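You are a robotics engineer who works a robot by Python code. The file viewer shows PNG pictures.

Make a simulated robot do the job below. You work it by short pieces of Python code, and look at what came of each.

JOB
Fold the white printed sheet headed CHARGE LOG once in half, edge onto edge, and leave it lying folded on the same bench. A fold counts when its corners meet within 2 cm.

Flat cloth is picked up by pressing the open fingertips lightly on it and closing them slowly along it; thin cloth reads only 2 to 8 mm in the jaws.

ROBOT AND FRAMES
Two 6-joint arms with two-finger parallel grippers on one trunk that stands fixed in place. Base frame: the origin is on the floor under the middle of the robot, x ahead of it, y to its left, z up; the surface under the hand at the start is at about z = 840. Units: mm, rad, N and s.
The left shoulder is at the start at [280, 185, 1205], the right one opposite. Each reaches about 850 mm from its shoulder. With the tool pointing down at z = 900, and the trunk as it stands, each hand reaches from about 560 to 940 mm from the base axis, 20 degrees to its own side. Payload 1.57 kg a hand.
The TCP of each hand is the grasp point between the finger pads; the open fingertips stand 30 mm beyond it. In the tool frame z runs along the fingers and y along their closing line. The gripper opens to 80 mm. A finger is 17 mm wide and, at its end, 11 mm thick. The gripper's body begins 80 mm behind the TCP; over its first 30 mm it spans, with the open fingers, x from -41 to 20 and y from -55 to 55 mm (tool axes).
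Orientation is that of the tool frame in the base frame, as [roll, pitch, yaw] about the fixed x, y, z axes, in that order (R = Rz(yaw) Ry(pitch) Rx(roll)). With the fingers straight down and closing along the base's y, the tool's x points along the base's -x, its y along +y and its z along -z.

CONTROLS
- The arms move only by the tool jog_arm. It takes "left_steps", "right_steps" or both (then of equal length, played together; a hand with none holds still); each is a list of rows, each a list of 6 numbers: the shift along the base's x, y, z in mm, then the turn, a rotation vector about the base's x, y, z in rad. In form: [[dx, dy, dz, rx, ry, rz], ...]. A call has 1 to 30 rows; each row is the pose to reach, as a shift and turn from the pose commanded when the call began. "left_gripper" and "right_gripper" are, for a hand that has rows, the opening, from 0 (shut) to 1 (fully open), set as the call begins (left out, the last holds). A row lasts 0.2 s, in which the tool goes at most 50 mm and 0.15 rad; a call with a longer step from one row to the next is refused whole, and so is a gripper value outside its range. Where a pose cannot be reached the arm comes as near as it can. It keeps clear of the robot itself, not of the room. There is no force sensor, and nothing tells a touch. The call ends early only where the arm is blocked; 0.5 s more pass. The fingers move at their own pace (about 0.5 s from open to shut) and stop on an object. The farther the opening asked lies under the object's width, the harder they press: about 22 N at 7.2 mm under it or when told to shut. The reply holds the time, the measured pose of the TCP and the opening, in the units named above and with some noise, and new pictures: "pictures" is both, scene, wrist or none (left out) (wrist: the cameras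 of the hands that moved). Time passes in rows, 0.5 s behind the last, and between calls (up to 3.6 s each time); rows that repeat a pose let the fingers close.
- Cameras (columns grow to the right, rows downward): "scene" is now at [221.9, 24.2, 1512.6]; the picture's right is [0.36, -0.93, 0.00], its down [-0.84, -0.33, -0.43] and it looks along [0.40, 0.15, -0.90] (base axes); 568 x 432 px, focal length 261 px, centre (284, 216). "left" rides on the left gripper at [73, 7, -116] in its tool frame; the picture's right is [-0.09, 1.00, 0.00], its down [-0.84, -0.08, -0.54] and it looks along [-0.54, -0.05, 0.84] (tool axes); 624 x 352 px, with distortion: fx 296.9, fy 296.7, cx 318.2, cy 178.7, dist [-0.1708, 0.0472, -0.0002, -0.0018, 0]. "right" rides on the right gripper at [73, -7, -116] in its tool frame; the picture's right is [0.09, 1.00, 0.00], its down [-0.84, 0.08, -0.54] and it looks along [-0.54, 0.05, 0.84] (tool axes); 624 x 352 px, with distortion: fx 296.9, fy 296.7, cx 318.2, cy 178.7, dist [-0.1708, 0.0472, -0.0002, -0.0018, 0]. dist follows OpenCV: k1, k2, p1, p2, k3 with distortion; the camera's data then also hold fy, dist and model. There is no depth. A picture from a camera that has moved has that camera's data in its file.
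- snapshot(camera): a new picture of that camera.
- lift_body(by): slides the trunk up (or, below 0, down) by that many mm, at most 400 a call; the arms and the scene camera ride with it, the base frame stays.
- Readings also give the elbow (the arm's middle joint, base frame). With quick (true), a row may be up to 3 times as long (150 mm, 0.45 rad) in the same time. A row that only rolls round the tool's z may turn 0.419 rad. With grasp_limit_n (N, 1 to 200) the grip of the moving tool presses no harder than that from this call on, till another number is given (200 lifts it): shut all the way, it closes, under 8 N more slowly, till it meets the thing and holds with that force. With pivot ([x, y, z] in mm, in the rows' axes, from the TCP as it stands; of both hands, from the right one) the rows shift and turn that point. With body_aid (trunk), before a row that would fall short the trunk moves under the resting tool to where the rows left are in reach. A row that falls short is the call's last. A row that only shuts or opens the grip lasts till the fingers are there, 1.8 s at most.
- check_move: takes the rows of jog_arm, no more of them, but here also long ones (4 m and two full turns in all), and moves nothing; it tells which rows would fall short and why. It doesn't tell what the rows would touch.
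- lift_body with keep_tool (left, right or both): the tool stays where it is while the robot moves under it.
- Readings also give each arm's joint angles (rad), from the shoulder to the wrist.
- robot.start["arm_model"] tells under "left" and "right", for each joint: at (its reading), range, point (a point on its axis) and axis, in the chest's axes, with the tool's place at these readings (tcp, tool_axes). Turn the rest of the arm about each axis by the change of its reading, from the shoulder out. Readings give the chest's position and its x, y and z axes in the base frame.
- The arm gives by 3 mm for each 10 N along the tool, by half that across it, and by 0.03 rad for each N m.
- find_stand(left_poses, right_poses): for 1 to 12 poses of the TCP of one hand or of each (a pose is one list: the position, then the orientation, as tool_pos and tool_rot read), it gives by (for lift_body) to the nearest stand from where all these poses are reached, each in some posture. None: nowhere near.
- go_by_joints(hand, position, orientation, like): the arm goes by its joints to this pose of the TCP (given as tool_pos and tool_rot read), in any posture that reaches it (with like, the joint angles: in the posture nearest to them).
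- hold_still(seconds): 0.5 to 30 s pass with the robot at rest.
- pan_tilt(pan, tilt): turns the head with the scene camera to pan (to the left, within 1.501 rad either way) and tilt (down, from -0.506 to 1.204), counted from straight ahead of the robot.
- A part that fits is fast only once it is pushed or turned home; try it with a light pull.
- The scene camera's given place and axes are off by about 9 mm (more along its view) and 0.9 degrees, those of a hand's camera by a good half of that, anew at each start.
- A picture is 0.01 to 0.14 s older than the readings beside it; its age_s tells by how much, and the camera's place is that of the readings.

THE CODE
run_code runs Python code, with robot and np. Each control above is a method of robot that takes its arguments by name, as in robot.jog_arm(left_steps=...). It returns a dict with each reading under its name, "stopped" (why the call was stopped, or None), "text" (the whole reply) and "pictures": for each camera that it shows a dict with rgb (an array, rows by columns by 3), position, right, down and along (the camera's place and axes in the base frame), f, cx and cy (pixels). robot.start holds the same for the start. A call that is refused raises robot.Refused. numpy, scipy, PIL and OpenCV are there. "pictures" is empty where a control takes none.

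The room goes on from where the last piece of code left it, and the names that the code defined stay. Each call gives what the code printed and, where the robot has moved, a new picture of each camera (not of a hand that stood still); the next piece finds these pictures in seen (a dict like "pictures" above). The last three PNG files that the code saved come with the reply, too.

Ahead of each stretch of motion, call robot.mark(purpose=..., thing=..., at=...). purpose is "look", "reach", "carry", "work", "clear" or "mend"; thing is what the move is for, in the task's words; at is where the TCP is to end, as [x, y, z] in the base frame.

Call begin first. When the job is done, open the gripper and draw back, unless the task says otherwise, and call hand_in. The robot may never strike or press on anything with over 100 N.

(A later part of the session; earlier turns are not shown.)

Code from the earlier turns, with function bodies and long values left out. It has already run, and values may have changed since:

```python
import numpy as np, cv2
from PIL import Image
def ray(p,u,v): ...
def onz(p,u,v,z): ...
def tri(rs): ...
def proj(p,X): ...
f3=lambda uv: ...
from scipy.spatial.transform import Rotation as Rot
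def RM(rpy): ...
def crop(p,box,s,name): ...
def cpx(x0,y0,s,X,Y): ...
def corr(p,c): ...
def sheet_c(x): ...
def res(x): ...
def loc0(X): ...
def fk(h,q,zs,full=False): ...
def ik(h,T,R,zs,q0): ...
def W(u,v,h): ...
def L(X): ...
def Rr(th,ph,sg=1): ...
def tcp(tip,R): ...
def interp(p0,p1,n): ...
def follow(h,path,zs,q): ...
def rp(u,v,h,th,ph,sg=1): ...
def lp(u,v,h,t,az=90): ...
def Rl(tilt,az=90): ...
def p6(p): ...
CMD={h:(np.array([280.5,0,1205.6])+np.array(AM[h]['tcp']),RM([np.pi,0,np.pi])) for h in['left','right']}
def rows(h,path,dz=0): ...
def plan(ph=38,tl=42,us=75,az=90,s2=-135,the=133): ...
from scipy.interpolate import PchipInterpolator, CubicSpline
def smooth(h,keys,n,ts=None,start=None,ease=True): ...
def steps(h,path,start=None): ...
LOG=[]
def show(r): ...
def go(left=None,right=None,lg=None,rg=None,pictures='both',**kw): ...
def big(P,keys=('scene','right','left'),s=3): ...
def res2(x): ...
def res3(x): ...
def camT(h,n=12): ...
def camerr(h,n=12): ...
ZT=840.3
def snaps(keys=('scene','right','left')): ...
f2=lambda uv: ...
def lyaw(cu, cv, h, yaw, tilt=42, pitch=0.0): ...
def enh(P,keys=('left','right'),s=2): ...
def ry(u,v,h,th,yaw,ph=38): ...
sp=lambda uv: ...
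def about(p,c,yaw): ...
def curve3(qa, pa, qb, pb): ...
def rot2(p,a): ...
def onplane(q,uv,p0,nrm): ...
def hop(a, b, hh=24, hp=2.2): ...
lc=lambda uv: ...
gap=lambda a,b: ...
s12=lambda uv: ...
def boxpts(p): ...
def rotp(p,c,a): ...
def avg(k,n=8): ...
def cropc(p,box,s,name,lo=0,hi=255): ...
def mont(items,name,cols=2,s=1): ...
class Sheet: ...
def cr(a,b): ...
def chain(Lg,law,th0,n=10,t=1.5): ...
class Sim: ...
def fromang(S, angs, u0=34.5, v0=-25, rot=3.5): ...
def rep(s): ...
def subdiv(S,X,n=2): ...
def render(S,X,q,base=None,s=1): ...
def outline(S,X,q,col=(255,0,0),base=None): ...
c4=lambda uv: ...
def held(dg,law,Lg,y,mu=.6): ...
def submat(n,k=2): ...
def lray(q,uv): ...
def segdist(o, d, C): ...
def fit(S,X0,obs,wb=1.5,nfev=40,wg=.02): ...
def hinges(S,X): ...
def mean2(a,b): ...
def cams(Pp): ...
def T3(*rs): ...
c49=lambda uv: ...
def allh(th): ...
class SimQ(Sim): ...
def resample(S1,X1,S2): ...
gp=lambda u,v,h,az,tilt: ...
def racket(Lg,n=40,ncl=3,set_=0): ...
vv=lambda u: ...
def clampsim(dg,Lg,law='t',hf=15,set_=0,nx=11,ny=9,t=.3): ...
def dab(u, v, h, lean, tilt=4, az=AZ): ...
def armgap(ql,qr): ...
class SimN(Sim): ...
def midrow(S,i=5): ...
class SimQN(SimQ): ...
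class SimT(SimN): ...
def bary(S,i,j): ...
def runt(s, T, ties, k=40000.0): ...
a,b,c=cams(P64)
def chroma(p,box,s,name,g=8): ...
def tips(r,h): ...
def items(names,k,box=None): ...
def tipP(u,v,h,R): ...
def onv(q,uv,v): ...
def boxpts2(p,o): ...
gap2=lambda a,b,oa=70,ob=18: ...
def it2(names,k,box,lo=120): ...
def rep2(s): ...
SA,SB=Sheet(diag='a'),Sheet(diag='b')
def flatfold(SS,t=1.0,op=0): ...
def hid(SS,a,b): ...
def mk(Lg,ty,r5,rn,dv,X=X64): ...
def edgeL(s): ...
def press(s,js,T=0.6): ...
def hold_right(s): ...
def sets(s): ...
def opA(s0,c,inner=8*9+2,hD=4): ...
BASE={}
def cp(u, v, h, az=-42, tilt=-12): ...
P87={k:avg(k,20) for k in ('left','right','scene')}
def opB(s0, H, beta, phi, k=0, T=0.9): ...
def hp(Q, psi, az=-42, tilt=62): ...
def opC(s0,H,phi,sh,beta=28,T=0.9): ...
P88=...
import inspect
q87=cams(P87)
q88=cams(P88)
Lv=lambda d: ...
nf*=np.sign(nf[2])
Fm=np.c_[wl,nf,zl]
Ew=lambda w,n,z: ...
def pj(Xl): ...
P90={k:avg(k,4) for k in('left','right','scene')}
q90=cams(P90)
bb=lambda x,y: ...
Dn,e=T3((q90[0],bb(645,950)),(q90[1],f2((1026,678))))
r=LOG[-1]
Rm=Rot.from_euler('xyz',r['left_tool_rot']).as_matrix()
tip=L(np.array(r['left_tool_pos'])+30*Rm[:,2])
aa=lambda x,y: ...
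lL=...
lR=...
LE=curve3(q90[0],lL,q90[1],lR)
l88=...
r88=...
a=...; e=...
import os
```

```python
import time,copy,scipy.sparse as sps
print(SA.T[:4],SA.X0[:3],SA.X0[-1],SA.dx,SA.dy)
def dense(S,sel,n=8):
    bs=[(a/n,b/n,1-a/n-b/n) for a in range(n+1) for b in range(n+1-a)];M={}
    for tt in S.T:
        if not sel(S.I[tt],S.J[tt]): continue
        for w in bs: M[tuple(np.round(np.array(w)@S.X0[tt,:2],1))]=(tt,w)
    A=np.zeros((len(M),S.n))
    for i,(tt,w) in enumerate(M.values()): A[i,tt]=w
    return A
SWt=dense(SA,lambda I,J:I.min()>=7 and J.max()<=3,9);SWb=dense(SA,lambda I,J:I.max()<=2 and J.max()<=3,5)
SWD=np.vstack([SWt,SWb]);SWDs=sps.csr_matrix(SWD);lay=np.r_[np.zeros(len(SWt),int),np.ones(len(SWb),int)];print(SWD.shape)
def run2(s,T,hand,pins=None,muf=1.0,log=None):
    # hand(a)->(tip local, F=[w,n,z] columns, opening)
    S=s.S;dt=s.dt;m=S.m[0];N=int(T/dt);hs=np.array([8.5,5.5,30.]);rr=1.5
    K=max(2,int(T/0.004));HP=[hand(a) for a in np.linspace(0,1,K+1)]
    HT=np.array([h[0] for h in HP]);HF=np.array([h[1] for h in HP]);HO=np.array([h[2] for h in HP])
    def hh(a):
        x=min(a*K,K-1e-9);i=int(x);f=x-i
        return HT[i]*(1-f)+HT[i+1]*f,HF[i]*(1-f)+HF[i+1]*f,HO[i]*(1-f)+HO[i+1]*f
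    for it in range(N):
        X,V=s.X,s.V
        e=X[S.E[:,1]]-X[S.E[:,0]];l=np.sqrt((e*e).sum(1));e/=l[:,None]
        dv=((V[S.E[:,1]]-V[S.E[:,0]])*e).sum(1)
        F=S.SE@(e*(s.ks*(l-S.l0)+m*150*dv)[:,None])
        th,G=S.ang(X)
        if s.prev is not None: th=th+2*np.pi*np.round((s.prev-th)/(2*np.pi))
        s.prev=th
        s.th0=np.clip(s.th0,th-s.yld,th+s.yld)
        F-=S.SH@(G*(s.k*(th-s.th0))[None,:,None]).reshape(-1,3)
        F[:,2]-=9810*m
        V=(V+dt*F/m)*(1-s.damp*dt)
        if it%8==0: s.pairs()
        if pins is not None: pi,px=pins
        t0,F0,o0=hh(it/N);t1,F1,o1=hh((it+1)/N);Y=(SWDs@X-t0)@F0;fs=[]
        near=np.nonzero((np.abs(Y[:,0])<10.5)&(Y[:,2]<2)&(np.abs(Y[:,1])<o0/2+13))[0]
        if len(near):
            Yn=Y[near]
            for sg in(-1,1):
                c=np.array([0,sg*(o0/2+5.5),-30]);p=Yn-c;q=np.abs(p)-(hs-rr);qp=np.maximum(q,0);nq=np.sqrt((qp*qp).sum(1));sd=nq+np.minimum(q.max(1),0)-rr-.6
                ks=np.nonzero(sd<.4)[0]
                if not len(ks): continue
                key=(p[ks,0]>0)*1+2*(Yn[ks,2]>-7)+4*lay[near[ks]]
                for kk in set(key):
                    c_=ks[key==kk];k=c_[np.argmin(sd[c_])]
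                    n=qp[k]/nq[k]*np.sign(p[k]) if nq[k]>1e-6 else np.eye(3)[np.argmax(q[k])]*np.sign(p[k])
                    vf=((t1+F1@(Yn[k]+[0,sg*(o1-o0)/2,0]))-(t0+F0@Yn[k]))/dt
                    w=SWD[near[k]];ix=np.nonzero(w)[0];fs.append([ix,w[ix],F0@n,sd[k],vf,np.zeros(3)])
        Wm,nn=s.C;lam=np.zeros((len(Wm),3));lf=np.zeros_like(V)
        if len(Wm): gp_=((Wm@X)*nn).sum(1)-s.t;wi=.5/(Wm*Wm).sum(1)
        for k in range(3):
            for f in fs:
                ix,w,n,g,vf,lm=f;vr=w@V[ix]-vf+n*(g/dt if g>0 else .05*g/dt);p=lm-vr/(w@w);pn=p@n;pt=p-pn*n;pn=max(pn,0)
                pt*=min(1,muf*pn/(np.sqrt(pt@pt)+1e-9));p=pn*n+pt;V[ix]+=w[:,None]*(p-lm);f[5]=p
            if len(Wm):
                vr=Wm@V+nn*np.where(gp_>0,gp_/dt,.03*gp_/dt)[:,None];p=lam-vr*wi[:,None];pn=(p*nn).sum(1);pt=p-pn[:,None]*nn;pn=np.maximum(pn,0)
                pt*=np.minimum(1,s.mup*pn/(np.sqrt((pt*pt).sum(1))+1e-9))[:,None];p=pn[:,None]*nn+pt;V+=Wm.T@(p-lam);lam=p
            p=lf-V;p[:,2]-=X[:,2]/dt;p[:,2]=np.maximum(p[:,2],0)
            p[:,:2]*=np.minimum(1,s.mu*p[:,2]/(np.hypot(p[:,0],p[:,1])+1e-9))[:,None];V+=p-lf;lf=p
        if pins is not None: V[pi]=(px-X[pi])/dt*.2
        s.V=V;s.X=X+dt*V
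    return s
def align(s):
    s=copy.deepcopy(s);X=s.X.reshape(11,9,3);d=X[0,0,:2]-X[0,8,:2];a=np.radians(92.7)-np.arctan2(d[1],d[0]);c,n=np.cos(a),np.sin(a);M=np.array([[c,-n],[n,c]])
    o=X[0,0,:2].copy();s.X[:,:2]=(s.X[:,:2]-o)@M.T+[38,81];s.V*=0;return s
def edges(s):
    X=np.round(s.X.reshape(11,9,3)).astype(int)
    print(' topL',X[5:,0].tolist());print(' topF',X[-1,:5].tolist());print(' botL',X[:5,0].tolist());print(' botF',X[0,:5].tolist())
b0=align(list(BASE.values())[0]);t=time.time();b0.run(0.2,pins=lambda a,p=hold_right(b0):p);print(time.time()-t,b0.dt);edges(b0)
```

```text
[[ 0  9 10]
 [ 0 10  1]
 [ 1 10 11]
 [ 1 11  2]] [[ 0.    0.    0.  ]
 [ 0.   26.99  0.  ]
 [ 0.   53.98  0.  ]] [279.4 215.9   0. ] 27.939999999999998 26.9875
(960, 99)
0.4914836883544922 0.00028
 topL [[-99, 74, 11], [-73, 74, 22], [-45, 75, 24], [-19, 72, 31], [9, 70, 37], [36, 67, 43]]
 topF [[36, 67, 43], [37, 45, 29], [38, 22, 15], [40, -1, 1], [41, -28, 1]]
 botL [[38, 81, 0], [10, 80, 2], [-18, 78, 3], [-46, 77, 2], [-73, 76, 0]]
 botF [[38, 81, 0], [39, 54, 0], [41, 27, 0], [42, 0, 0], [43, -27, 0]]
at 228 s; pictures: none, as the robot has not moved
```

```python
PINS=hold_right(b0)
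def setp(s,r5,rn,r6,d2,d3,g8,g9=0,d1=0):
    t0=np.zeros(len(SA.H))
    for j in range(8):
        for i,a in ((5,r5),(4,rn),(6,r6),(3,rn*.2)): t0[hid(SA,(i,j),(i,j+1))]=np.radians(a)
    for k in range(3): t0[hid(SA,(7+k,k),(8+k,k+1))]=np.radians(d3)
    for k in range(2): t0[hid(SA,(8+k,k),(9+k,k+1))]=np.radians(d2)
    t0[hid(SA,(9,0),(10,1))]=np.radians(d1)
    for j,f in((0,1),(1,.6),(2,.3)):
        t0[hid(SA,(8,j),(8,j+1))]+=np.radians(g8*f);t0[hid(SA,(9,j),(9,j+1))]+=np.radians(g9*f)
    s.th0=t0;return s
def feat(s):
    X=s.X.reshape(11,9,3)
    return np.r_[X[-1,:5,2],X[0,:5,2],X[5,0,2],X[8,0,2],X[9,0,2],X[-1,0,:2]-X[0,0,:2]]
TG=np.r_[35,26,18.4,16.2,18, 15.5,16.4,15.5,11.3,6.3, 17,7,18,-10,-3]
def trial(p,T=0.7):
    s=setp(copy.deepcopy(b0),*p);s.run(T,pins=lambda a:PINS);return s
t=time.time()
for p in [(130,36,25,-40,0,0),(130,36,25,-30,0,-30),(130,45,35,-20,-20,-30),(130,45,45,0,-30,-40),(130,45,35,0,0,-50)]:
    s=trial(p);f=feat(s);print(p,np.round(f).astype(int),round(np.abs(f-TG).mean(),1))
print(TG,time.time()-t)
```

```text
(130, 36, 25, -40, 0, 0) [25 13  1  1  1  0  0  0  0  0 12  5 15 -3 -9] 10.7
(130, 36, 25, -30, 0, -30) [19 10  1  1  1  0  0  0  0  0 13  2 11 -2 -6] 11.6
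(130, 45, 35, -20, -20, -30) [29 19  7  1  1  0  0  0  0  0 13  8 19 -4 -8] 9.2
(130, 45, 45, 0, -30, -40) [25 20 11  1  1  0  0  0  0  0 13  9 18 -3 -6] 9.1
(130, 45, 35, 0, 0, -50) [ 1  2  2  1  1  0  0  0  0  0 14  3  2 -1 -2] 13.6
[ 35.   26.   18.4  16.2  18.   15.5  16.4  15.5  11.3   6.3  17.    7.   18.  -10.   -3. ] 11.180927515029907
at 228 s; pictures: none, as the robot has not moved
```

```python
def trial2(p,T=0.7,Lg=75,s0=None):
    s=setp(copy.deepcopy(s0 or b0),*p[:6])
    s.k=9810*Lg**3*SA.kw
    for j in range(8):
        for i,a in ((3,p[6]),(2,p[7])): s.th0[hid(SA,(i,j),(i,j+1))]=np.radians(a)
    s.run(T,pins=lambda a:PINS);return s
t=time.time();VAR=[]
for p,Lg in [((130,45,35,-25,-15,-30,25,10),75),((130,45,35,-25,-15,-30,25,25),75),((130,55,45,-25,-15,-30,30,15),85),((130,55,45,-35,0,-30,35,0),85),((130,55,45,-10,-30,-30,35,10),85),((110,55,55,-30,-10,-40,35,10),85)]:
    s=trial2(p,Lg=Lg);f=feat(s);VAR.append((p,Lg,s));print(p,Lg,np.round(f).astype(int),round(np.abs(f-TG).mean(),1))
print(TG,time.time()-t)
```

```text
(130, 45, 35, -25, -15, -30, 25, 10) 75 [28 18  6  1  1  4  2  1  0  0 14  6 17 -4 -8] 8.8
(130, 45, 35, -25, -15, -30, 25, 25) 75 [32 22 11  6  5 11  9  7  5  4 14  8 20 -4 -8] 5.6
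(130, 55, 45, -25, -15, -30, 30, 15) 85 [ 43  31  18  11   9  20  17  14  11   8  15  15  29  -5 -10] 4.6
(130, 55, 45, -35, 0, -30, 35, 0) 85 [35 23 11  8  6 13 11  9  7  5 16 12 24 -3 -9] 5.1
(130, 55, 45, -10, -30, -30, 35, 10) 85 [ 47  36  23  11   9  20  17  13  11   8  15  21  35  -4 -12] 6.4
(110, 55, 55, -30, -10, -40, 35, 10) 85 [ 45  32  19  13  10  22  19  15  12   9  20  18  32  -5 -11] 5.3
[ 35.   26.   18.4  16.2  18.   15.5  16.4  15.5  11.3   6.3  17.    7.   18.  -10.   -3. ] 11.966707706451416
at 228 s; pictures: none, as the robot has not moved
```

```python
def Fl(psi,az=-42,tilt=62):
    R=hp((0,0,0),psi,az,tilt)[1];return np.c_[Lv(R[:,0]),Lv(R[:,1]),Lv(R[:,2])]
def path(keys):
    # keys: (t,Q,psi,opening[,az,tilt])
    ts=np.array([k[0] for k in keys],float);A=np.array([[*k[1],k[2],k[3],*(k[4:6] if len(k)>4 else(-42,62))] for k in keys],float);f=PchipInterpolator(ts/ts[-1],A)
    def h(a):
        x=f(a);return x[:3],Fl(x[3],x[5],x[6]),x[4]
    return h,ts[-1]
tipE=np.array([18.5,54.9,21.5])
ENT=[]
t=time.time()
for i in(1,2,3):
    s=copy.deepcopy(VAR[i][2]);X=s.X.reshape(11,9,3)
    # enter relative to this variant's own edge
    off=X[10,1]-np.array([30,52,26]);print('off',np.round(off))
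    h,T=path([(0,Ew(13,3.5,-2)+off,132,20),(.2,Ew(12,5,10)+off,132,20),(.5,tipE-2.5*nf,132,20),(.8,tipE-2.5*nf,132,20)])
    run2(s,T,h,PINS);ENT.append(s);edges(s)
print(time.time()-t)
```

```text
off [ 6. -4. -4.]
 topL [[-99, 74, 15], [-72, 74, 21], [-46, 76, 12], [-18, 77, 7], [7, 75, 19], [32, 74, 31]]
 topF [[32, 74, 31], [35, 49, 21], [39, 25, 9], [41, -2, 4], [42, -29, 3]]
 botL [[35, 83, 5], [7, 81, 6], [-20, 79, 1], [-48, 77, 0], [-76, 76, 0]]
 botF [[35, 83, 5], [37, 56, 3], [39, 29, 3], [41, 2, 3], [43, -25, 2]]
off [ 5. -5.  5.]
 topL [[-98, 74, 16], [-72, 74, 25], [-46, 75, 15], [-18, 77, 10], [7, 75, 21], [33, 73, 32]]
 topF [[33, 73, 32], [36, 49, 21], [39, 25, 9], [41, -2, 3], [42, -29, 2]]
 botL [[36, 82, 5], [8, 81, 8], [-20, 79, 5], [-47, 77, 1], [-75, 76, 0]]
 botF [[36, 82, 5], [37, 56, 2], [39, 29, 2], [41, 2, 2], [43, -26, 1]]
off [ 7. -4. -3.]
 topL [[-98, 74, 16], [-72, 73, 26], [-46, 75, 17], [-20, 77, 8], [6, 74, 19], [31, 71, 31]]
 topF [[31, 71, 31], [34, 48, 18], [39, 25, 5], [40, -2, 3], [42, -28, 2]]
 botL [[36, 82, 4], [8, 81, 7], [-20, 79, 7], [-47, 77, 1], [-75, 76, 0]]
 botF [[36, 82, 4], [37, 56, 2], [39, 29, 1], [41, 1, 1], [43, -26, 1]]
8.191927433013916
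at 228 s; pictures: none, as the robot has not moved
```

```python
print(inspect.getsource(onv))
print('right cam at',L(q90[1]['position']),'left cam',L(q90[0]['position']))
for v in(70,73,76):
    print(v,np.round(onv(q88[1],*f2((1143,353)),v),1) if True else'',np.round(onv(q90[1],*f2((1163,368)),v),1))
a=np.clip((P88['right']['rgb'].astype(float)-40)*1.3,0,255).astype(np.uint8);b=np.clip((P90['right']['rgb'].astype(float)-40)*1.3,0,255).astype(np.uint8)
Image.fromarray(np.hstack([a[130:352,380:624],b[130:352,380:624]])).resize((488*3,222*3),Image.LANCZOS).save('a.png')
cropc(P90['left'],(220,0,470,220),5,'b.png',60,255)
```

```text
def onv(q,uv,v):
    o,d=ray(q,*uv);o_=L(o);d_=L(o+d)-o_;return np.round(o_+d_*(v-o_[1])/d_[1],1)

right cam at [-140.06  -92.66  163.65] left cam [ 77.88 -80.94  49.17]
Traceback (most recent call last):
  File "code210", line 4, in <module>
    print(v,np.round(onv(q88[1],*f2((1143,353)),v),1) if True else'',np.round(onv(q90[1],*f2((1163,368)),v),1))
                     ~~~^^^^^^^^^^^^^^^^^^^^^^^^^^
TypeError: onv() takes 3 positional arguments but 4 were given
at 228 s; pictures: none, as the robot has not moved
```

```python
for v in(70,73,76):
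    print(v,onv(q88[1],f2((1143,353)),v),onv(q90[1],f2((1163,368)),v))
a=np.clip((P88['right']['rgb'].astype(float)-40)*1.3,0,255).astype(np.uint8);b=np.clip((P90['right']['rgb'].astype(float)-40)*1.3,0,255).astype(np.uint8)
Image.fromarray(np.hstack([a[130:352,380:624],b[130:352,380:624]])).resize((488*3,222*3),Image.LANCZOS).save('a.png')
cropc(P90['left'],(220,0,470,220),5,'b.png',60,255)
```

```text
70 [-91.   70.   21.5] [-89.9  70.   30. ]
73 [-90.1  73.   18.9] [-89.   73.   27.5]
76 [-89.2  76.   16.3] [-88.1  76.   25.1]
at 228 s; pictures: a.png, b.png
```

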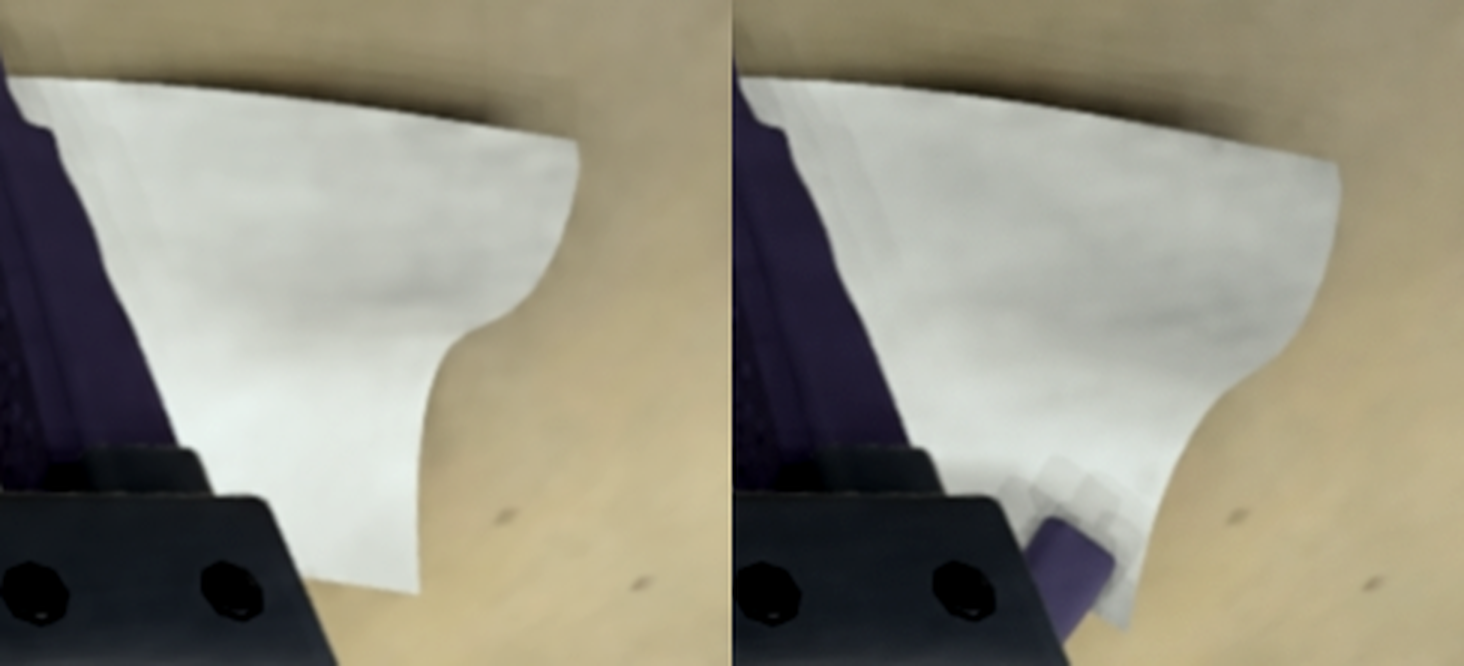

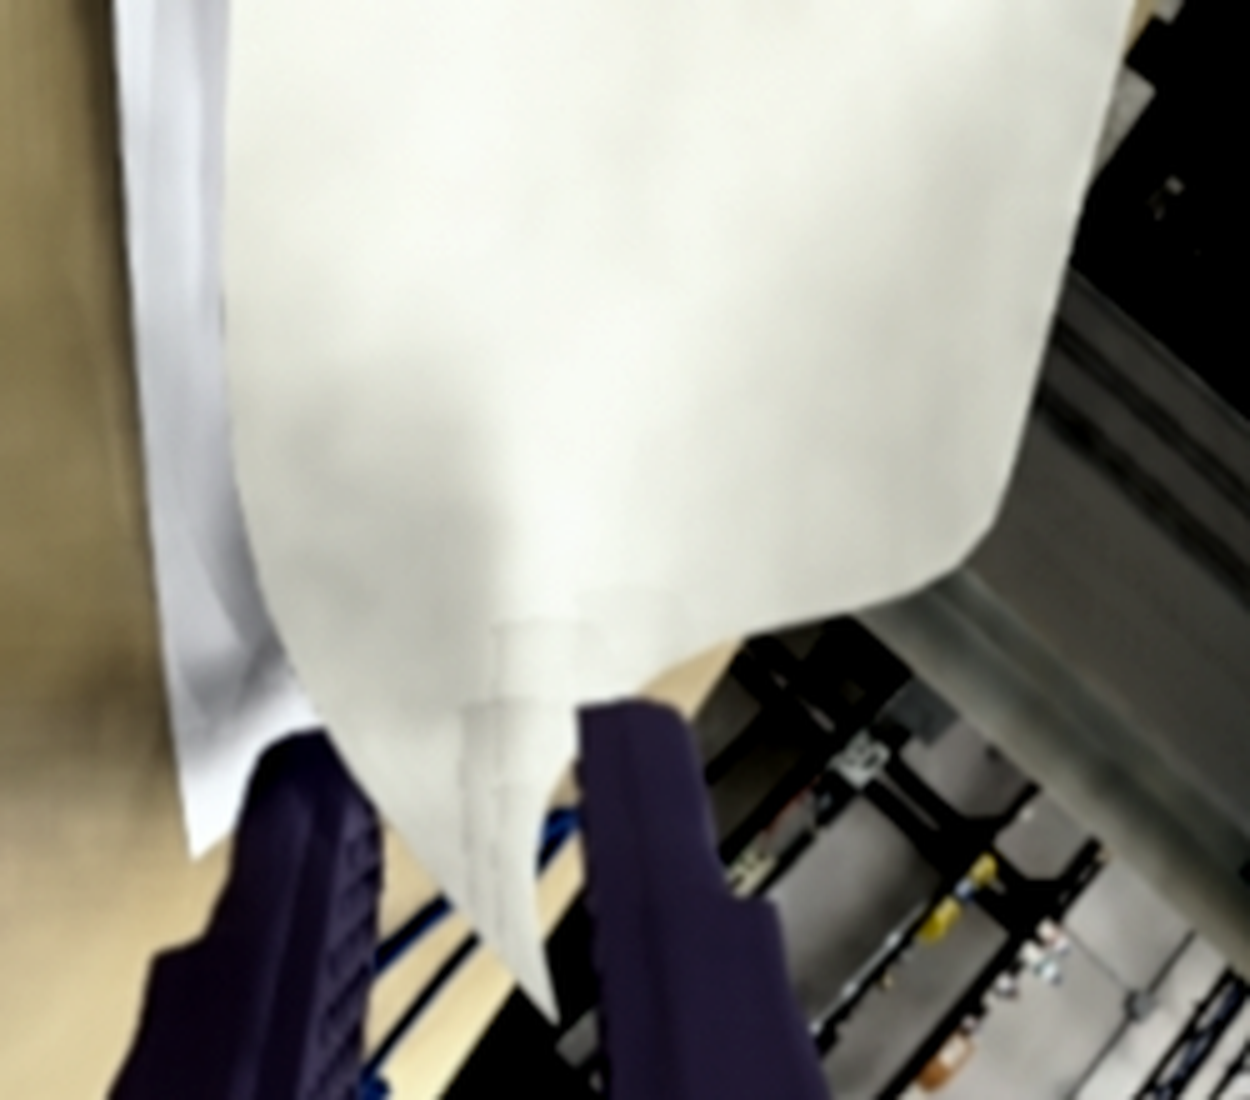

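```python
import multiprocessing as mp
PN=['r5','rn','r6','d2','d3','g8','r3','r2','Lg','r7','g9']
def build(p,s0=None):
    s=setp(copy.deepcopy(s0 or b0),*p[:6],g9=p[10]);s.k=9810*p[8]**3*SA.kw
    for j in range(8):
        for i,a in ((3,p[6]),(2,p[7]),(7,p[9])): s.th0[hid(SA,(i,j),(i,j+1))]+=np.radians(a)-(np.radians(p[1]*.2) if i==3 else 0)
    return s
def feat90(s):
    X=s.X.reshape(11,9,3);return np.r_[X[-1,0],X[9,0,2],X[8,0,2],X[5,0,2],X[5,0,0],X[0,0,2]]
T90=np.r_[25.4,63.9,45.6,27,23,27,-89,2]
def ev(p):
    s=build(p,S0);s.run(.6,pins=lambda a:PINS);f1=np.r_[feat(s),s.X[45,0]];s1=s.X.copy()
    X=s.X.reshape(11,9,3);off=X[10,1]-np.array([30,52,26])
    h,T=path([(0,Ew(13,3.5,-2)+off,132,20),(.15,Ew(12,5,10)+off,132,20),(.35,tipE-2.5*nf,132,20),(.65,tipE-2.5*nf,132,20)])
    run2(s,T,h,PINS);f2_=feat90(s)
    return np.r_[f1-np.r_[TG,-90],(f2_-T90)*1.2],s1,s.X.copy(),s.th0.copy()
# start shape: shift the held part so that the fold lies at u=-90 as measured
S0=copy.deepcopy(VAR[2][2]);print(np.round(S0.X.reshape(11,9,3)[5]).astype(int).tolist())
for k in(0,): print('right fold pts',[np.round(L(onz(q90[1],*f2(p),ZT+1)),1) for p in((465,285),(620,302),(800,312))])
```

```text
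[[-97, 74, 15], [-97, 47, 14], [-96, 20, 12], [-96, -6, 9], [-96, -33, 5], [-94, -60, 1], [-93, -87, 1], [-92, -114, 1], [-91, -141, 1]]
right fold pts [array([ -85.7, -134. ,    1. ]), array([-84.2, -89.1,   1. ]), array([-86. , -35.8,   1. ])]
at 228 s; pictures: none, as the robot has not moved
```

```python
def smo(X):
    X=X.reshape(11,9,3).copy();Y=X.copy()
    Y[1:-1,0]=(X[:-2,0]+6*X[1:-1,0]+X[2:,0])/8
    for i in(0,-1): Y[i,1:-1]=(X[i,:-2]+6*X[i,1:-1]+X[i,2:])/8
    return Y
def F88(X):
    X=smo(X);return np.r_[X[-1,:5,2],X[0,:5,2],X[5,0,2],X[8,0,2],X[9,0,2],X[-1,0,:2]-X[0,0,:2]]
def F90(X):
    X=smo(X);return np.r_[X[-1,0],X[9,0,2],X[8,0,2],X[5,0,2],X[0,0,2]]
T90=np.r_[25.4,63.9,45.6,27,23,27,2]
def ev(p):
    s=build(p,S0);s.run(.55,pins=lambda a:PINS);s1=s.X.copy()
    X=s.X.reshape(11,9,3);off=X[10,1]-np.array([30,52,26])
    h,T=path([(0,Ew(13,3.5,-2)+off,132,20),(.15,Ew(12,5,10)+off,132,20),(.35,tipE-2.5*nf,132,20),(.65,tipE-2.5*nf,132,20)])
    run2(s,T,h,PINS)
    return np.r_[F88(s1)-TG,(F90(s.X)-T90)*1.2],s1,s.X.copy(),s.th0.copy()
def pmap(f,xs):
    ctx=mp.get_context('fork');outs=[None]*len(xs);ps=[]
    def work(c,ix): c.send([(i,f(xs[i])) for i in ix]);c.close()
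    for k in range(2):
        a,b=ctx.Pipe();pr=ctx.Process(target=work,args=(b,list(range(k,len(xs),2))));pr.start();ps.append((a,pr))
    for a,pr in ps:
        for i,o in a.recv(): outs[i]=o
        pr.join()
    return outs
rng=np.random.default_rng(0)
mu_=np.array([130,50,45,-30,-15,-25,28,8,82,5,-5.]);sg_=np.array([12,12,14,15,15,18,12,10,9,12,10.])
HIST=[]
def gen(n):
    global mu_,sg_
    xs=[mu_+sg_*rng.standard_normal(11) for i in range(n)]
    for x in xs: x[8]=np.clip(x[8],60,100)
    for x,o in zip(xs,pmap(ev,xs)): HIST.append((np.sqrt((o[0]**2).mean()),x,o))
    HIST.sort(key=lambda t:t[0] if np.isfinite(t[0]) else 99);B=np.array([h[1] for h in HIST[:6]]);mu_=B.mean(0);sg_=.6*sg_+.4*B.std(0)*1.3
    for h in HIST[:3]: print(round(h[0],1),np.round(h[1]).astype(int),np.round(h[2][0]).astype(int))
t=time.time();gen(24);print(time.time()-t)
```

```text
7.5 [112  62  18 -34 -18 -44  35   6  78  11 -10] [  8   4  -2  -8 -13  -2  -5  -7  -5  -2   0  10  10   6 -12   8   5  -8  -3 -11 -12   4]
8.1 [129  26  36 -20 -23  -1  40   6  78  -7 -12] [  6   3  -2  -8 -12  -3  -6  -7  -5  -1  -5  12  11   6  -8  10   9 -11  -1  -7 -18   3]
8.1 [132  48  54 -28 -23 -18  44  17  76 -10 -11] [ 16  11   5  -2  -6   6   2   0   2   5  -3  13  16  -1 -11   3   6  -2   2  -8 -16   4]
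59.00087070465088
at 228 s; pictures: none, as the robot has not moved
```

```python
b5=lambda x,y:(220+(x+.5)/5-.5,(y+.5)/5-.5)
for p in [(192,858),(175,720),(155,560),(135,320),(112,0)]: print('bot',np.round(L(onz(q90[0],*b5(*p),ZT+1)),1))
def onu(q,uv,u):
    o,d=ray(q,*uv);o_=L(o);d_=L(o+d)-o_;return np.round(o_+d_*(u-o_[0])/d_[0],1)
for p in [(555,1028),(440,895),(330,735),(270,610),(238,480),(227,300),(230,0)]: print('top',[onu(q90[0],b5(*p),u).tolist() for u in(26,30,34,38)])
```

```text
bot [35.5 83.6  1. ]
bot [37.3 45.1  1. ]
bot [38.8 16.3  1. ]
bot [ 39.6 -10.8   1. ]
bot [ 40.3 -33.4   1. ]
top [[26.0, 64.0, 45.5], [30.0, 52.8, 45.8], [34.0, 41.7, 46.1], [38.0, 30.5, 46.4]]
top [[26.0, 59.6, 27.8], [30.0, 48.7, 29.5], [34.0, 37.9, 31.1], [38.0, 27.1, 32.8]]
top [[26.0, 49.0, 10.6], [30.0, 39.0, 13.6], [34.0, 29.0, 16.5], [38.0, 19.0, 19.5]]
top [[26.0, 37.2, 1.3], [30.0, 28.1, 5.0], [34.0, 19.0, 8.7], [38.0, 9.9, 12.4]]
top [[26.0, 22.4, -3.5], [30.0, 14.5, 0.5], [34.0, 6.5, 4.6], [38.0, -1.5, 8.7]]
top [[26.0, 2.6, -5.6], [30.0, -3.8, -1.4], [34.0, -10.2, 2.9], [38.0, -16.7, 7.1]]
top [[26.0, -22.2, -6.4], [30.0, -26.7, -2.1], [34.0, -31.2, 2.2], [38.0, -35.8, 6.4]]
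at 228 s; pictures: none, as the robot has not moved
```

```python
PN=['r5','rn','r6','r3','r7','d1','d2','d3','d4','g8','g9','j2','Lg']
def build(p,s0):
    q=dict(zip(PN,p));s=copy.deepcopy(s0);t0=np.zeros(len(SA.H));rad=np.radians
    for j in range(8):
        for i,a in((5,q['r5']),(4,q['rn']),(6,q['r6']),(3,q['r3']),(7,q['r7'])): t0[hid(SA,(i,j),(i,j+1))]=rad(a)
    for d in(1,2,3,4):
        for k in range(d): t0[hid(SA,(10-d+k,k),(11-d+k,k+1))]=rad(q['d%d'%d])
    for j,f in((0,1),(1,.6),(2,.3)):
        t0[hid(SA,(8,j),(8,j+1))]+=rad(q['g8']*f);t0[hid(SA,(9,j),(9,j+1))]+=rad(q['g9']*f)
    for i,f in((9,1),(8,.6),(7,.3)): t0[hid(SA,(i,2),(i+1,2))]+=rad(q['j2']*f)
    s.th0=t0;s.k=9810*q['Lg']**3*SA.kw;return s
def F90(X):
    X=smo(X);return np.r_[X[-1,0]*1.5,X[-1,1:5,2],X[9,0,2],X[8,0,2],X[5,0,2],X[0,:3,2]]
T90=np.r_[np.array([25.4,63.9,45.6])*1.5,26.5,11,6,6,27,23,27,1.5,1,1]
H0=path([(0,tipE-2.5*nf,132,20),(.6,tipE-2.5*nf,132,20)])[0]
S1=copy.deepcopy(ENT[1])
def ev(p):
    s=build(p,S1);run2(s,.6,H0,PINS);return F90(s.X)-T90,s.X.copy()
mu_=np.array([130,50,45,20,0,-5,-25,-25,-5,-25,-5,0,80.]);sg_=np.array([15,14,16,14,12,12,15,15,10,18,12,12,8.]);HIST=[]
def gen(n):
    global mu_,sg_
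    xs=[mu_+sg_*rng.standard_normal(len(mu_)) for i in range(n)]
    for x in xs: x[-1]=np.clip(x[-1],60,100)
    for x,o in zip(xs,pmap(ev,xs)): HIST.append((np.sqrt((o[0]**2).mean()),x,o))
    HIST.sort(key=lambda t:t[0] if np.isfinite(t[0]) else 99);B=np.array([h[1] for h in HIST[:6]]);mu_=B.mean(0);sg_=.6*sg_+.4*B.std(0)*1.3
    for h in HIST[:3]: print(round(h[0],1),np.round(h[1]).astype(int),np.round(h[2][0]).astype(int))
t=time.time();gen(30);gen(30);print(time.time()-t)
```

```text
3.7 [108  69  62  16  25  -9 -42 -27   6 -42  18 -11  88] [ 2 -2  4  2  1 -2 -3  8  1 -7  2  1  1]
4.3 [127  82  49  31   3   4 -45 -31  -2 -25  -7  -8  78] [  3  -4   1   3   1  -4  -5   4  -5 -11   2   0  -1]
4.3 [119  61  51  14   9  11 -41 -34   4 -12  -2  14  71] [  3   0  -1   3   1  -4  -5   4  -6 -12   1   0  -1]
3.7 [106  44  42  23   4  -2 -45 -31   7 -43   0  -2  85] [ 1 -4  3  3  1 -3 -4  5 -5 -9  1  0  0]
3.7 [108  69  62  16  25  -9 -42 -27   6 -42  18 -11  88] [ 2 -2  4  2  1 -2 -3  8  1 -7  2  1  1]
4.0 [113  37  55  32  -8   3 -37 -56  14  -8 -11  -9  87] [  0  -1  -1   2   1  -3  -3   3  -5 -12   1   0  -1]
72.81086277961731
at 228 s; pictures: none, as the robot has not moved
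```

```python
t=time.time();gen(30);gen(24);print(time.time()-t)
for h in HIST[:8]: print(round(h[0],1),dict(zip(PN,np.round(h[1]).astype(int).tolist())))
```

```text
3.2 [ 98  53  78  16 -11 -18 -44  -9   1 -45  -2 -15  85] [-4 -3 -3 -2 -3 -2 -4  1 -7 -5  1  0  0]
3.5 [112  41  60  42  13  -2 -37 -39  17 -44   4 -21  84] [ 4  2  2  3  2 -1 -1  7  0 -8  2  0  1]
3.7 [106  44  42  23   4  -2 -45 -31   7 -43   0  -2  85] [ 1 -4  3  3  1 -3 -4  5 -5 -9  1  0  0]
2.7 [ 95  56  49  14  41 -15 -34 -13   1 -67 -22 -17  86] [-3  3  1  3  3  2 -2  4 -1 -6  1  0  0]
3.1 [ 80  66  84  13  26 -12 -58 -40  17 -30   2  -6  86] [-5 -4 -1 -2 -4 -4 -3  4 -2 -5  1  0 -1]
3.2 [ 98  53  78  16 -11 -18 -44  -9   1 -45  -2 -15  85] [-4 -3 -3 -2 -3 -2 -4  1 -7 -5  1  0  0]
81.29576754570007
2.7 {'r5': 95, 'rn': 56, 'r6': 49, 'r3': 14, 'r7': 41, 'd1': -15, 'd2': -34, 'd3': -13, 'd4': 1, 'g8': -67, 'g9': -22, 'j2': -17, 'Lg': 86}
3.1 {'r5': 80, 'rn': 66, 'r6': 84, 'r3': 13, 'r7': 26, 'd1': -12, 'd2': -58, 'd3': -40, 'd4': 17, 'g8': -30, 'g9': 2, 'j2': -6, 'Lg': 86}
3.2 {'r5': 98, 'rn': 53, 'r6': 78, 'r3': 16, 'r7': -11, 'd1': -18, 'd2': -44, 'd3': -9, 'd4': 1, 'g8': -45, 'g9': -2, 'j2': -15, 'Lg': 85}
3.3 {'r5': 94, 'rn': 49, 'r6': 68, 'r3': 27, 'r7': 12, 'd1': -3, 'd2': -40, 'd3': -55, 'd4': 9, 'g8': -24, 'g9': -39, 'j2': -1, 'Lg': 87}
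3.4 {'r5': 105, 'rn': 40, 'r6': 59, 'r3': 29, 'r7': 16, 'd1': -3, 'd2': -35, 'd3': -16, 'd4': 0, 'g8': -39, 'g9': 12, 'j2': -4, 'Lg': 86}
3.4 {'r5': 107, 'rn': 73, 'r6': 63, 'r3': 11, 'r7': 16, 'd1': -8, 'd2': -45, 'd3': -48, 'd4': 13, 'g8': -33, 'g9': -4, 'j2': -23, 'Lg': 77}
3.5 {'r5': 112, 'rn': 41, 'r6': 60, 'r3': 42, 'r7': 13, 'd1': -2, 'd2': -37, 'd3': -39, 'd4': 17, 'g8': -44, 'g9': 4, 'j2': -21, 'Lg': 84}
3.5 {'r5': 93, 'rn': 20, 'r6': 51, 'r3': 18, 'r7': -12, 'd1': -12, 'd2': -45, 'd3': -41, 'd4': 15, 'g8': -19, 'g9': 6, 'j2': -5, 'Lg': 94}
at 228 s; pictures: none, as the robot has not moved
```

```python
VS=[]
for h in [HIST[i] for i in(0,1,2,3,5)]:
    s=build(h[1],S1);s.X=h[2][1].copy();s.V*=0;s.prev=None
    th,_=SA.ang(s.X);s.prev=th+2*np.pi*np.round((S1.prev-th)/(2*np.pi));VS.append(s)
Q0=tipE-2.5*nf
def summ(s):
    X=s.X.reshape(11,9,3);d=X[-1,0]-X[0,0];c=X[-1,-1]-X[0,-1]
    return 'DA %s=%d CB %d top %d'%(np.round(d).astype(int),np.linalg.norm(d),np.linalg.norm(c),X[...,2].max())
def rest(s):
    g=lambda a,b:int(round(np.degrees(s.th0[hid(SA,a,b)])))
    return 'd1 %d d2 %d,%d d3 %d,%d,%d g8 %d,%d g9 %d'%(g((9,0),(10,1)),g((8,0),(9,1)),g((9,1),(10,2)),g((7,0),(8,1)),g((8,1),(9,2)),g((9,2),(10,3)),g((8,0),(8,1)),g((8,1),(8,2)),g((9,0),(9,1)))
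def fork(a):
    i,keys,muf=a;s=copy.deepcopy(VS[i]);h,T=path(keys);run2(s,T,h,PINS,muf=muf);Xm=s.X.copy();t_,F_,o_=h(1.)
    rel=(Xm[[90,91,81,82]]-t_)@F_
    s.run(.4,pins=lambda a:PINS);a1=summ(s);s.run(.5)
    return Xm,'rel D,n1,n9,n91 %s | held %s | free %s | %s'%(np.round(rel).astype(int).tolist(),a1,summ(s),rest(s)),s.X.copy()
def K(Qe,psi,g=4,Qm=None):
    Qm=(Q0+np.array(Qe))/2+[4,4,4] if Qm is None else Qm
    return [(0,Q0,132,20),(.25,Q0+[0,0,3],128,g),(.65,Qm,(128+psi)/2,g),(1.1,Qe,psi,g),(1.2,Qe,psi,g)]
print(summ(VS[0]));s=copy.deepcopy(VS[0]);s.run(.4,pins=lambda a:PINS);print(summ(s));s.run(.5);print('free',summ(s))
t=time.time();O=pmap(fork,[(i,K((2,42,36),10),1.) for i in range(4)])
for i,o in enumerate(O): print(i,rest(VS[i]));print('  ',o[1])
print(time.time()-t)
```

```text
DA [-13 -17  44]=48 CB 3 top 46
DA [-13 -16  36]=42 CB 3 top 47
free DA [-13  -5  30]=32 CB 3 top 36
0 d1 -15 d2 -34,-34 d3 -13,-13,-13 g8 -67,-40 g9 -22
   rel D,n1,n9,n91 [[-16, 2, 4], [-1, 1, -18], [8, 2, 20], [22, -2, -3]] | held DA [-7 -5  1]=9 CB 3 top 40 | free DA [-9  1 -1]=9 CB 4 top 38 | d1 -15 d2 48,50 d3 -13,-13,-13 g8 -67,-40 g9 -22
1 d1 -12 d2 -58,-58 d3 -40,-40,-40 g8 -30,-18 g9 2
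   rel D,n1,n9,n91 [[-10, 2, 7], [3, 1, -16], [14, 3, 21], [27, -4, -2]] | held DA [-11  -8   1]=13 CB 2 top 49 | free DA [-16   0  -2]=15 CB 7 top 46 | d1 4 d2 57,66 d3 -40,-40,-40 g8 -30,-19 g9 2
2 d1 -18 d2 -44,-44 d3 -9,-9,-9 g8 -45,-27 g9 -2
   rel D,n1,n9,n91 [[-19, 3, 3], [-4, 0, -19], [4, 3, 19], [19, 1, -3]] | held DA [-6 -4  1]=7 CB 3 top 41 | free DA [-5  1  0]=5 CB 5 top 38 | d1 -18 d2 49,46 d3 -9,-9,-9 g8 -45,-27 g9 -2
3 d1 -3 d2 -40,-40 d3 -55,-55,-55 g8 -24,-14 g9 -39
   rel D,n1,n9,n91 [[-22, 2, -1], [-4, 1, -21], [-2, 1, 18], [16, -3, -1]] | held DA [ -3 -10  20]=23 CB 3 top 41 | free DA [-4 -1 13]=13 CB 5 top 38 | d1 -3 d2 30,46 d3 -55,-55,-55 g8 -24,-14 g9 -39
19.80299663543701
at 228 s; pictures: none, as the robot has not moved
```

```python
t=time.time();jobs=[(psi,Qe) for psi,Qe in((30,(5,45,35)),(45,(8,47,34)),(60,(10,49,33)))]
O=pmap(fork,[(i,K(Qe,psi),1.) for psi,Qe in jobs for i in range(5)])
for k,j in enumerate(jobs):
    print(j)
    for i in range(5): print('  ',i,O[k*5+i][1])
print(time.time()-t)
```

```text
(30, (5, 45, 35))
   0 rel D,n1,n9,n91 [[-19, 2, 0], [2, 0, -17], [-2, 3, 22], [19, -1, 5]] | held DA [-7 -4  1]=7 CB 3 top 39 | free DA [-9  1  0]=9 CB 3 top 38 | d1 -15 d2 36,42 d3 -13,-13,-13 g8 -67,-40 g9 -22
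   1 rel D,n1,n9,n91 [[-15, 1, -8], [12, 1, -13], [-10, 2, 20], [10, -13, 10]] | held DA [-4 -8 21]=23 CB 2 top 48 | free DA [-8  2 16]=18 CB 6 top 45 | d1 7 d2 20,-10 d3 -40,-40,-40 g8 -31,-18 g9 2
   2 rel D,n1,n9,n91 [[-20, 5, 6], [-5, -1, -16], [3, 5, 22], [18, 2, -1]] | held DA [-5 -2  1]=5 CB 3 top 40 | free DA [-6  3  0]=6 CB 5 top 38 | d1 -18 d2 34,33 d3 -9,-9,-9 g8 -45,-27 g9 -2
   3 rel D,n1,n9,n91 [[-22, 2, -1], [-4, 1, -20], [-3, 1, 19], [15, -3, -1]] | held DA [ -5 -15  34]=37 CB 3 top 46 | free DA [-4 -3 26]=26 CB 5 top 38 | d1 -3 d2 9,25 d3 -55,-55,-55 g8 -24,-14 g9 -39
   4 rel D,n1,n9,n91 [[-19, 1, -10], [6, 1, -21], [-8, 1, 16], [16, -5, 4]] | held DA [-4 -7  2]=8 CB 4 top 36 | free DA [-2 -2  1]=2 CB 4 top 35 | d1 -8 d2 58,46 d3 -48,-48,-48 g8 -33,-20 g9 -4
(45, (8, 47, 34))
   0 rel D,n1,n9,n91 [[-20, 1, -2], [3, 1, -16], [-6, 1, 22], [16, -4, 8]] | held DA [-6 -2  5]=8 CB 3 top 38 | free DA [-9  3  1]=9 CB 3 top 37 | d1 -15 d2 20,19 d3 -13,-13,-13 g8 -67,-40 g9 -22
   1 rel D,n1,n9,n91 [[-14, 1, -1], [9, 1, -16], [1, 2, 22], [9, -17, 4]] | held DA [-16 -28  46]=55 CB 2 top 59 | free DA [-15 -13  44]=47 CB 7 top 45 | d1 29 d2 -58,-58 d3 -40,-40,-40 g8 -30,-18 g9 2
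   2 rel D,n1,n9,n91 [[-20, 4, 5], [-4, -1, -16], [2, 4, 22], [18, 3, 1]] | held DA [-5 -2  1]=5 CB 3 top 40 | free DA [-6  3  1]=6 CB 5 top 37 | d1 -18 d2 26,30 d3 -9,-9,-9 g8 -45,-27 g9 -2
   3 rel D,n1,n9,n91 [[-22, 1, -1], [-3, 1, -20], [-2, 1, 19], [15, -4, -1]] | held DA [-11 -22  45]=51 CB 3 top 58 | free DA [-8 -8 38]=39 CB 5 top 42 | d1 -3 d2 -11,6 d3 -55,-55,-55 g8 -24,-14 g9 -39
   4 rel D,n1,n9,n91 [[-18, 1, -11], [7, 1, -21], [-8, 2, 15], [15, -5, 4]] | held DA [-1 -7 17]=18 CB 3 top 36 | free DA [ 0  0 10]=10 CB 4 top 35 | d1 -8 d2 36,25 d3 -48,-48,-48 g8 -33,-20 g9 -4
(60, (10, 49, 33))
   0 rel D,n1,n9,n91 [[-20, 1, -5], [5, 1, -15], [-9, 1, 21], [11, -10, 9]] | held DA [-6 -5 18]=19 CB 3 top 38 | free DA [-8  3  9]=12 CB 3 top 36 | d1 -8 d2 -5,-3 d3 -13,-13,-13 g8 -67,-40 g9 -22
   1 rel D,n1,n9,n91 [[-15, 1, -3], [10, 1, -16], [-2, 2, 22], [10, -16, 6]] | held DA [-17 -30  46]=57 CB 2 top 60 | free DA [-16 -14  45]=49 CB 6 top 46 | d1 24 d2 -58,-58 d3 -40,-40,-40 g8 -30,-18 g9 2
   2 rel D,n1,n9,n91 [[-21, 1, -6], [4, 1, -16], [-10, 1, 20], [12, -7, 9]] | held DA [-6 -5 20]=21 CB 2 top 39 | free DA [-7  2 14]=16 CB 5 top 36 | d1 -18 d2 -2,-14 d3 -9,-9,-9 g8 -45,-27 g9 -2
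   3 rel D,n1,n9,n91 [[-22, 2, -1], [-3, 1, -20], [-3, 1, 19], [15, -4, 0]] | held DA [-17 -30  51]=61 CB 3 top 64 | free DA [-13 -13  46]=49 CB 5 top 50 | d1 -3 d2 -26,-11 d3 -55,-55,-55 g8 -24,-14 g9 -39
   4 rel D,n1,n9,n91 [[-17, 1, -12], [9, 1, -20], [-11, 2, 15], [12, -6, 5]] | held DA [ -5 -19  40]=44 CB 4 top 46 | free DA [-2 -8 35]=36 CB 4 top 36 | d1 -8 d2 9,-22 d3 -48,-48,-48 g8 -33,-20 g9 -4
88.97658705711365
at 228 s; pictures: none, as the robot has not moved
```

```python
print(sorted(set((round(r['left_opening']),round(r['right_opening'])) for r in LOG if min(r['left_opening'],r['right_opening'])<8)))
print([(round(r['time']),r['left_opening'],r['right_opening']) for r in LOG if min(r['left_opening'],r['right_opening'])<8][:30])
def K2(Q1,Qm,Qe,psi,g=4): return [(0,Q0,132,20),(.3,Q1,128,g),(.7,Qm,(128+psi)/2,g),(1.15,Qe,psi,g),(1.25,Qe,psi,g)]
t=time.time();jobs=[('a',K2((15,56,24),(8,52,33),(0,45,35),12),.6),('b',K2((15,56,24),(8,52,33),(0,45,35),12),1.6),('c',K2((18,55,24),(10,50,36),(-2,42,44),12),1.)]
O=pmap(fork,[(i,k,mf) for nm,k,mf in jobs for i in range(5)])
for k,j in enumerate(jobs):
    print(j[0])
    for i in range(5): print('  ',i,O[k*5+i][1])
print(time.time()-t)
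```

```text
[(0, 2), (0, 17), (49, 2), (50, 2), (70, 0)]
[(21, 49.3, 1.6), (23, 49.0, 1.6), (25, 49.3, 1.6), (27, 50.0, 1.6), (30, 0.0, 1.6), (33, 0.0, 1.6), (36, 0.0, 1.6), (38, 0.0, 1.6), (43, 0.0, 1.6), (46, 0.0, 1.6), (50, 0.0, 1.6), (52, 0.0, 1.6), (56, 0.0, 1.6), (57, 0.0, 1.6), (61, 0.0, 16.6), (64, 0.0, 16.6), (125, 69.6, 0.0), (127, 69.6, 0.0), (130, 70.0, 0.0), (158, 70.0, 0.0), (160, 70.0, 0.0), (161, 70.0, 0.0), (163, 70.0, 0.0), (168, 70.0, 0.0), (170, 70.0, 0.0), (173, 70.0, 0.0), (174, 70.0, 0.0), (177, 70.0, 0.0), (180, 70.0, 0.0)]
a
   0 rel D,n1,n9,n91 [[-20, 4, 3], [-5, 1, -19], [2, 1, 19], [17, -3, -3]] | held DA [-6 -3  1]=7 CB 3 top 38 | free DA [-9  2  0]=9 CB 3 top 38 | d1 -15 d2 30,34 d3 -13,-13,-13 g8 -67,-40 g9 -22
   1 rel D,n1,n9,n91 [[4, 1, -2], [19, -13, -19], [25, 4, 15], [8, -13, 6]] | held DA [-10 -15  14]=22 CB 2 top 49 | free DA [-14  -6  10]=18 CB 7 top 45 | d1 79 d2 -9,-33 d3 -40,-40,-40 g8 -30,-18 g9 2
   2 rel D,n1,n9,n91 [[-23, 7, 1], [-7, 0, -20], [-2, 2, 19], [15, -1, -2]] | held DA [-5 -2  1]=6 CB 3 top 40 | free DA [-5  3  0]=6 CB 5 top 38 | d1 -18 d2 39,34 d3 -9,-9,-9 g8 -45,-27 g9 -2
   3 rel D,n1,n9,n91 [[-12, 1, 0], [3, 1, -22], [11, 1, 15], [25, -4, -7]] | held DA [ -5 -10   7]=12 CB 3 top 41 | free DA [-7 -2  2]=7 CB 5 top 38 | d1 -3 d2 58,61 d3 -55,-55,-55 g8 -24,-14 g9 -39
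   4 rel D,n1,n9,n91 [[-17, 1, -9], [7, 1, -21], [-5, 1, 16], [17, -8, 2]] | held DA [-6 -8  1]=10 CB 3 top 37 | free DA [-3 -4  1]=5 CB 4 top 36 | d1 -8 d2 74,59 d3 -48,-48,-48 g8 -33,-20 g9 -4
b
   0 rel D,n1,n9,n91 [[-23, 7, 0], [-6, 1, -20], [-4, 1, 19], [13, -2, -1]] | held DA [-6 -2  6]=8 CB 3 top 38 | free DA [-9  2  1]=9 CB 3 top 37 | d1 -15 d2 15,24 d3 -13,-13,-13 g8 -67,-40 g9 -22
   1 rel D,n1,n9,n91 [[-18, 1, -10], [9, 1, -15], [-13, 2, 18], [9, -10, 9]] | held DA [-8 -5  1]=9 CB 2 top 48 | free DA [-13   2  -2]=13 CB 7 top 45 | d1 4 d2 52,22 d3 -40,-40,-40 g8 -37,-24 g9 -4
   2 rel D,n1,n9,n91 [[-22, 2, -3], [0, 1, -19], [-6, 2, 20], [16, -1, 3]] | held DA [-7 -4  2]=8 CB 3 top 41 | free DA [-5  1  0]=5 CB 4 top 39 | d1 -18 d2 56,48 d3 -9,-9,-9 g8 -45,-27 g9 -2
   3 rel D,n1,n9,n91 [[-16, 1, -2], [4, 1, -20], [3, 1, 18], [21, -5, 0]] | held DA [ -5 -10   5]=12 CB 3 top 41 | free DA [-7 -3  2]=7 CB 5 top 38 | d1 -3 d2 60,64 d3 -55,-55,-55 g8 -24,-14 g9 -39
   4 rel D,n1,n9,n91 [[-20, 1, -12], [5, 1, -22], [-9, 1, 14], [15, -6, 3]] | held DA [-6 -8  1]=9 CB 4 top 37 | free DA [-3 -3  1]=4 CB 5 top 36 | d1 -8 d2 72,57 d3 -48,-48,-48 g8 -33,-20 g9 -4
c
   0 rel D,n1,n9,n91 [[-23, 6, 3], [-6, 1, -18], [-3, 1, 21], [14, -3, 1]] | held DA [-6 -2  5]=8 CB 3 top 38 | free DA [-9  3  1]=9 CB 3 top 37 | d1 -15 d2 17,23 d3 -13,-13,-13 g8 -67,-40 g9 -22
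   1 rel D,n1,n9,n91 [[-18, 1, -7], [7, 1, -15], [-11, 2, 20], [11, -9, 10]] | held DA [-9 -5  1]=10 CB 2 top 48 | free DA [-14   1  -2]=14 CB 7 top 46 | d1 -2 d2 61,40 d3 -40,-40,-40 g8 -31,-20 g9 0
   2 rel D,n1,n9,n91 [[-21, 2, -3], [2, 1, -17], [-7, 2, 21], [16, -1, 6]] | held DA [-7 -5  2]=9 CB 3 top 42 | free DA [-6  0  0]=5 CB 5 top 39 | d1 -18 d2 65,49 d3 -9,-9,-9 g8 -45,-27 g9 -2
   3 rel D,n1,n9,n91 [[-16, 1, -1], [4, 1, -20], [4, 1, 18], [22, -4, -1]] | held DA [ -6 -10   4]=12 CB 3 top 41 | free DA [-8 -3  2]=8 CB 6 top 38 | d1 -3 d2 62,63 d3 -55,-55,-55 g8 -24,-14 g9 -39
   4 rel D,n1,n9,n91 [[-19, 1, -10], [6, 1, -21], [-8, 2, 15], [15, -6, 4]] | held DA [-7 -8  2]=10 CB 3 top 37 | free DA [-4 -3  1]=4 CB 5 top 36 | d1 -8 d2 80,56 d3 -48,-48,-48 g8 -33,-20 g9 -4
90.9013466835022
at 228 s; pictures: none, as the robot has not moved
```

```python
k1=hp((16.5,55.5,26),128);k2=hp((9,51,36),70);k3=hp((-1,44,39),12)
seq=smooth('left',[k1],3)+smooth('left',[k2],9,start=k1)
seq2=smooth('left',[k3],9,start=k2)
print('gap',min(gap2(p,CMD['right'],5,52) for p in seq+seq2),'low',min(L(boxpts2(p,5)[np.argmin(boxpts2(p,5)[:,2])])[2] for p in seq+seq2))
print(robot.check_move(left_steps=rows('left',seq+seq2))['text'][:300])
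robot.mark(purpose='mend',thing="the sheet's bent left corner",at=[float(x) for x in k3[0]])
r=go(left=seq,lg=5/80,pictures=None)
P91={k:avg(k,4) for k in('left','right','scene')}
enh(P91);cropc(P91['scene'],(230,170,350,260),8,'c.png',40,255)
```

```text
gap 37.33420324542428 low 9.13071649382698
every row is in reach
t 232.0 stopped None chest [279.5, -0.6, 1272.9]
left tip [ 9.01 50.58 36.56] err [ 0.05 -0.32  0.62] rot err mrad [-1.23 -1.96  4.23] open 5.4 q [0.023, 1.517, 0.0, 1.279, 0.002, 1.428, 1.222]
right tip [-89.3  -89.19   1.65] err [1.57 0.7  1.37] rot err mrad [ 3.55 -4.08 -1.49] open 51.9 q [-0.674, 1.133, 0.0, 1.932, -0.049, 0.23, -0.033]
at 233 s; pictures: scene, left, left.png, right.png, c.png
```

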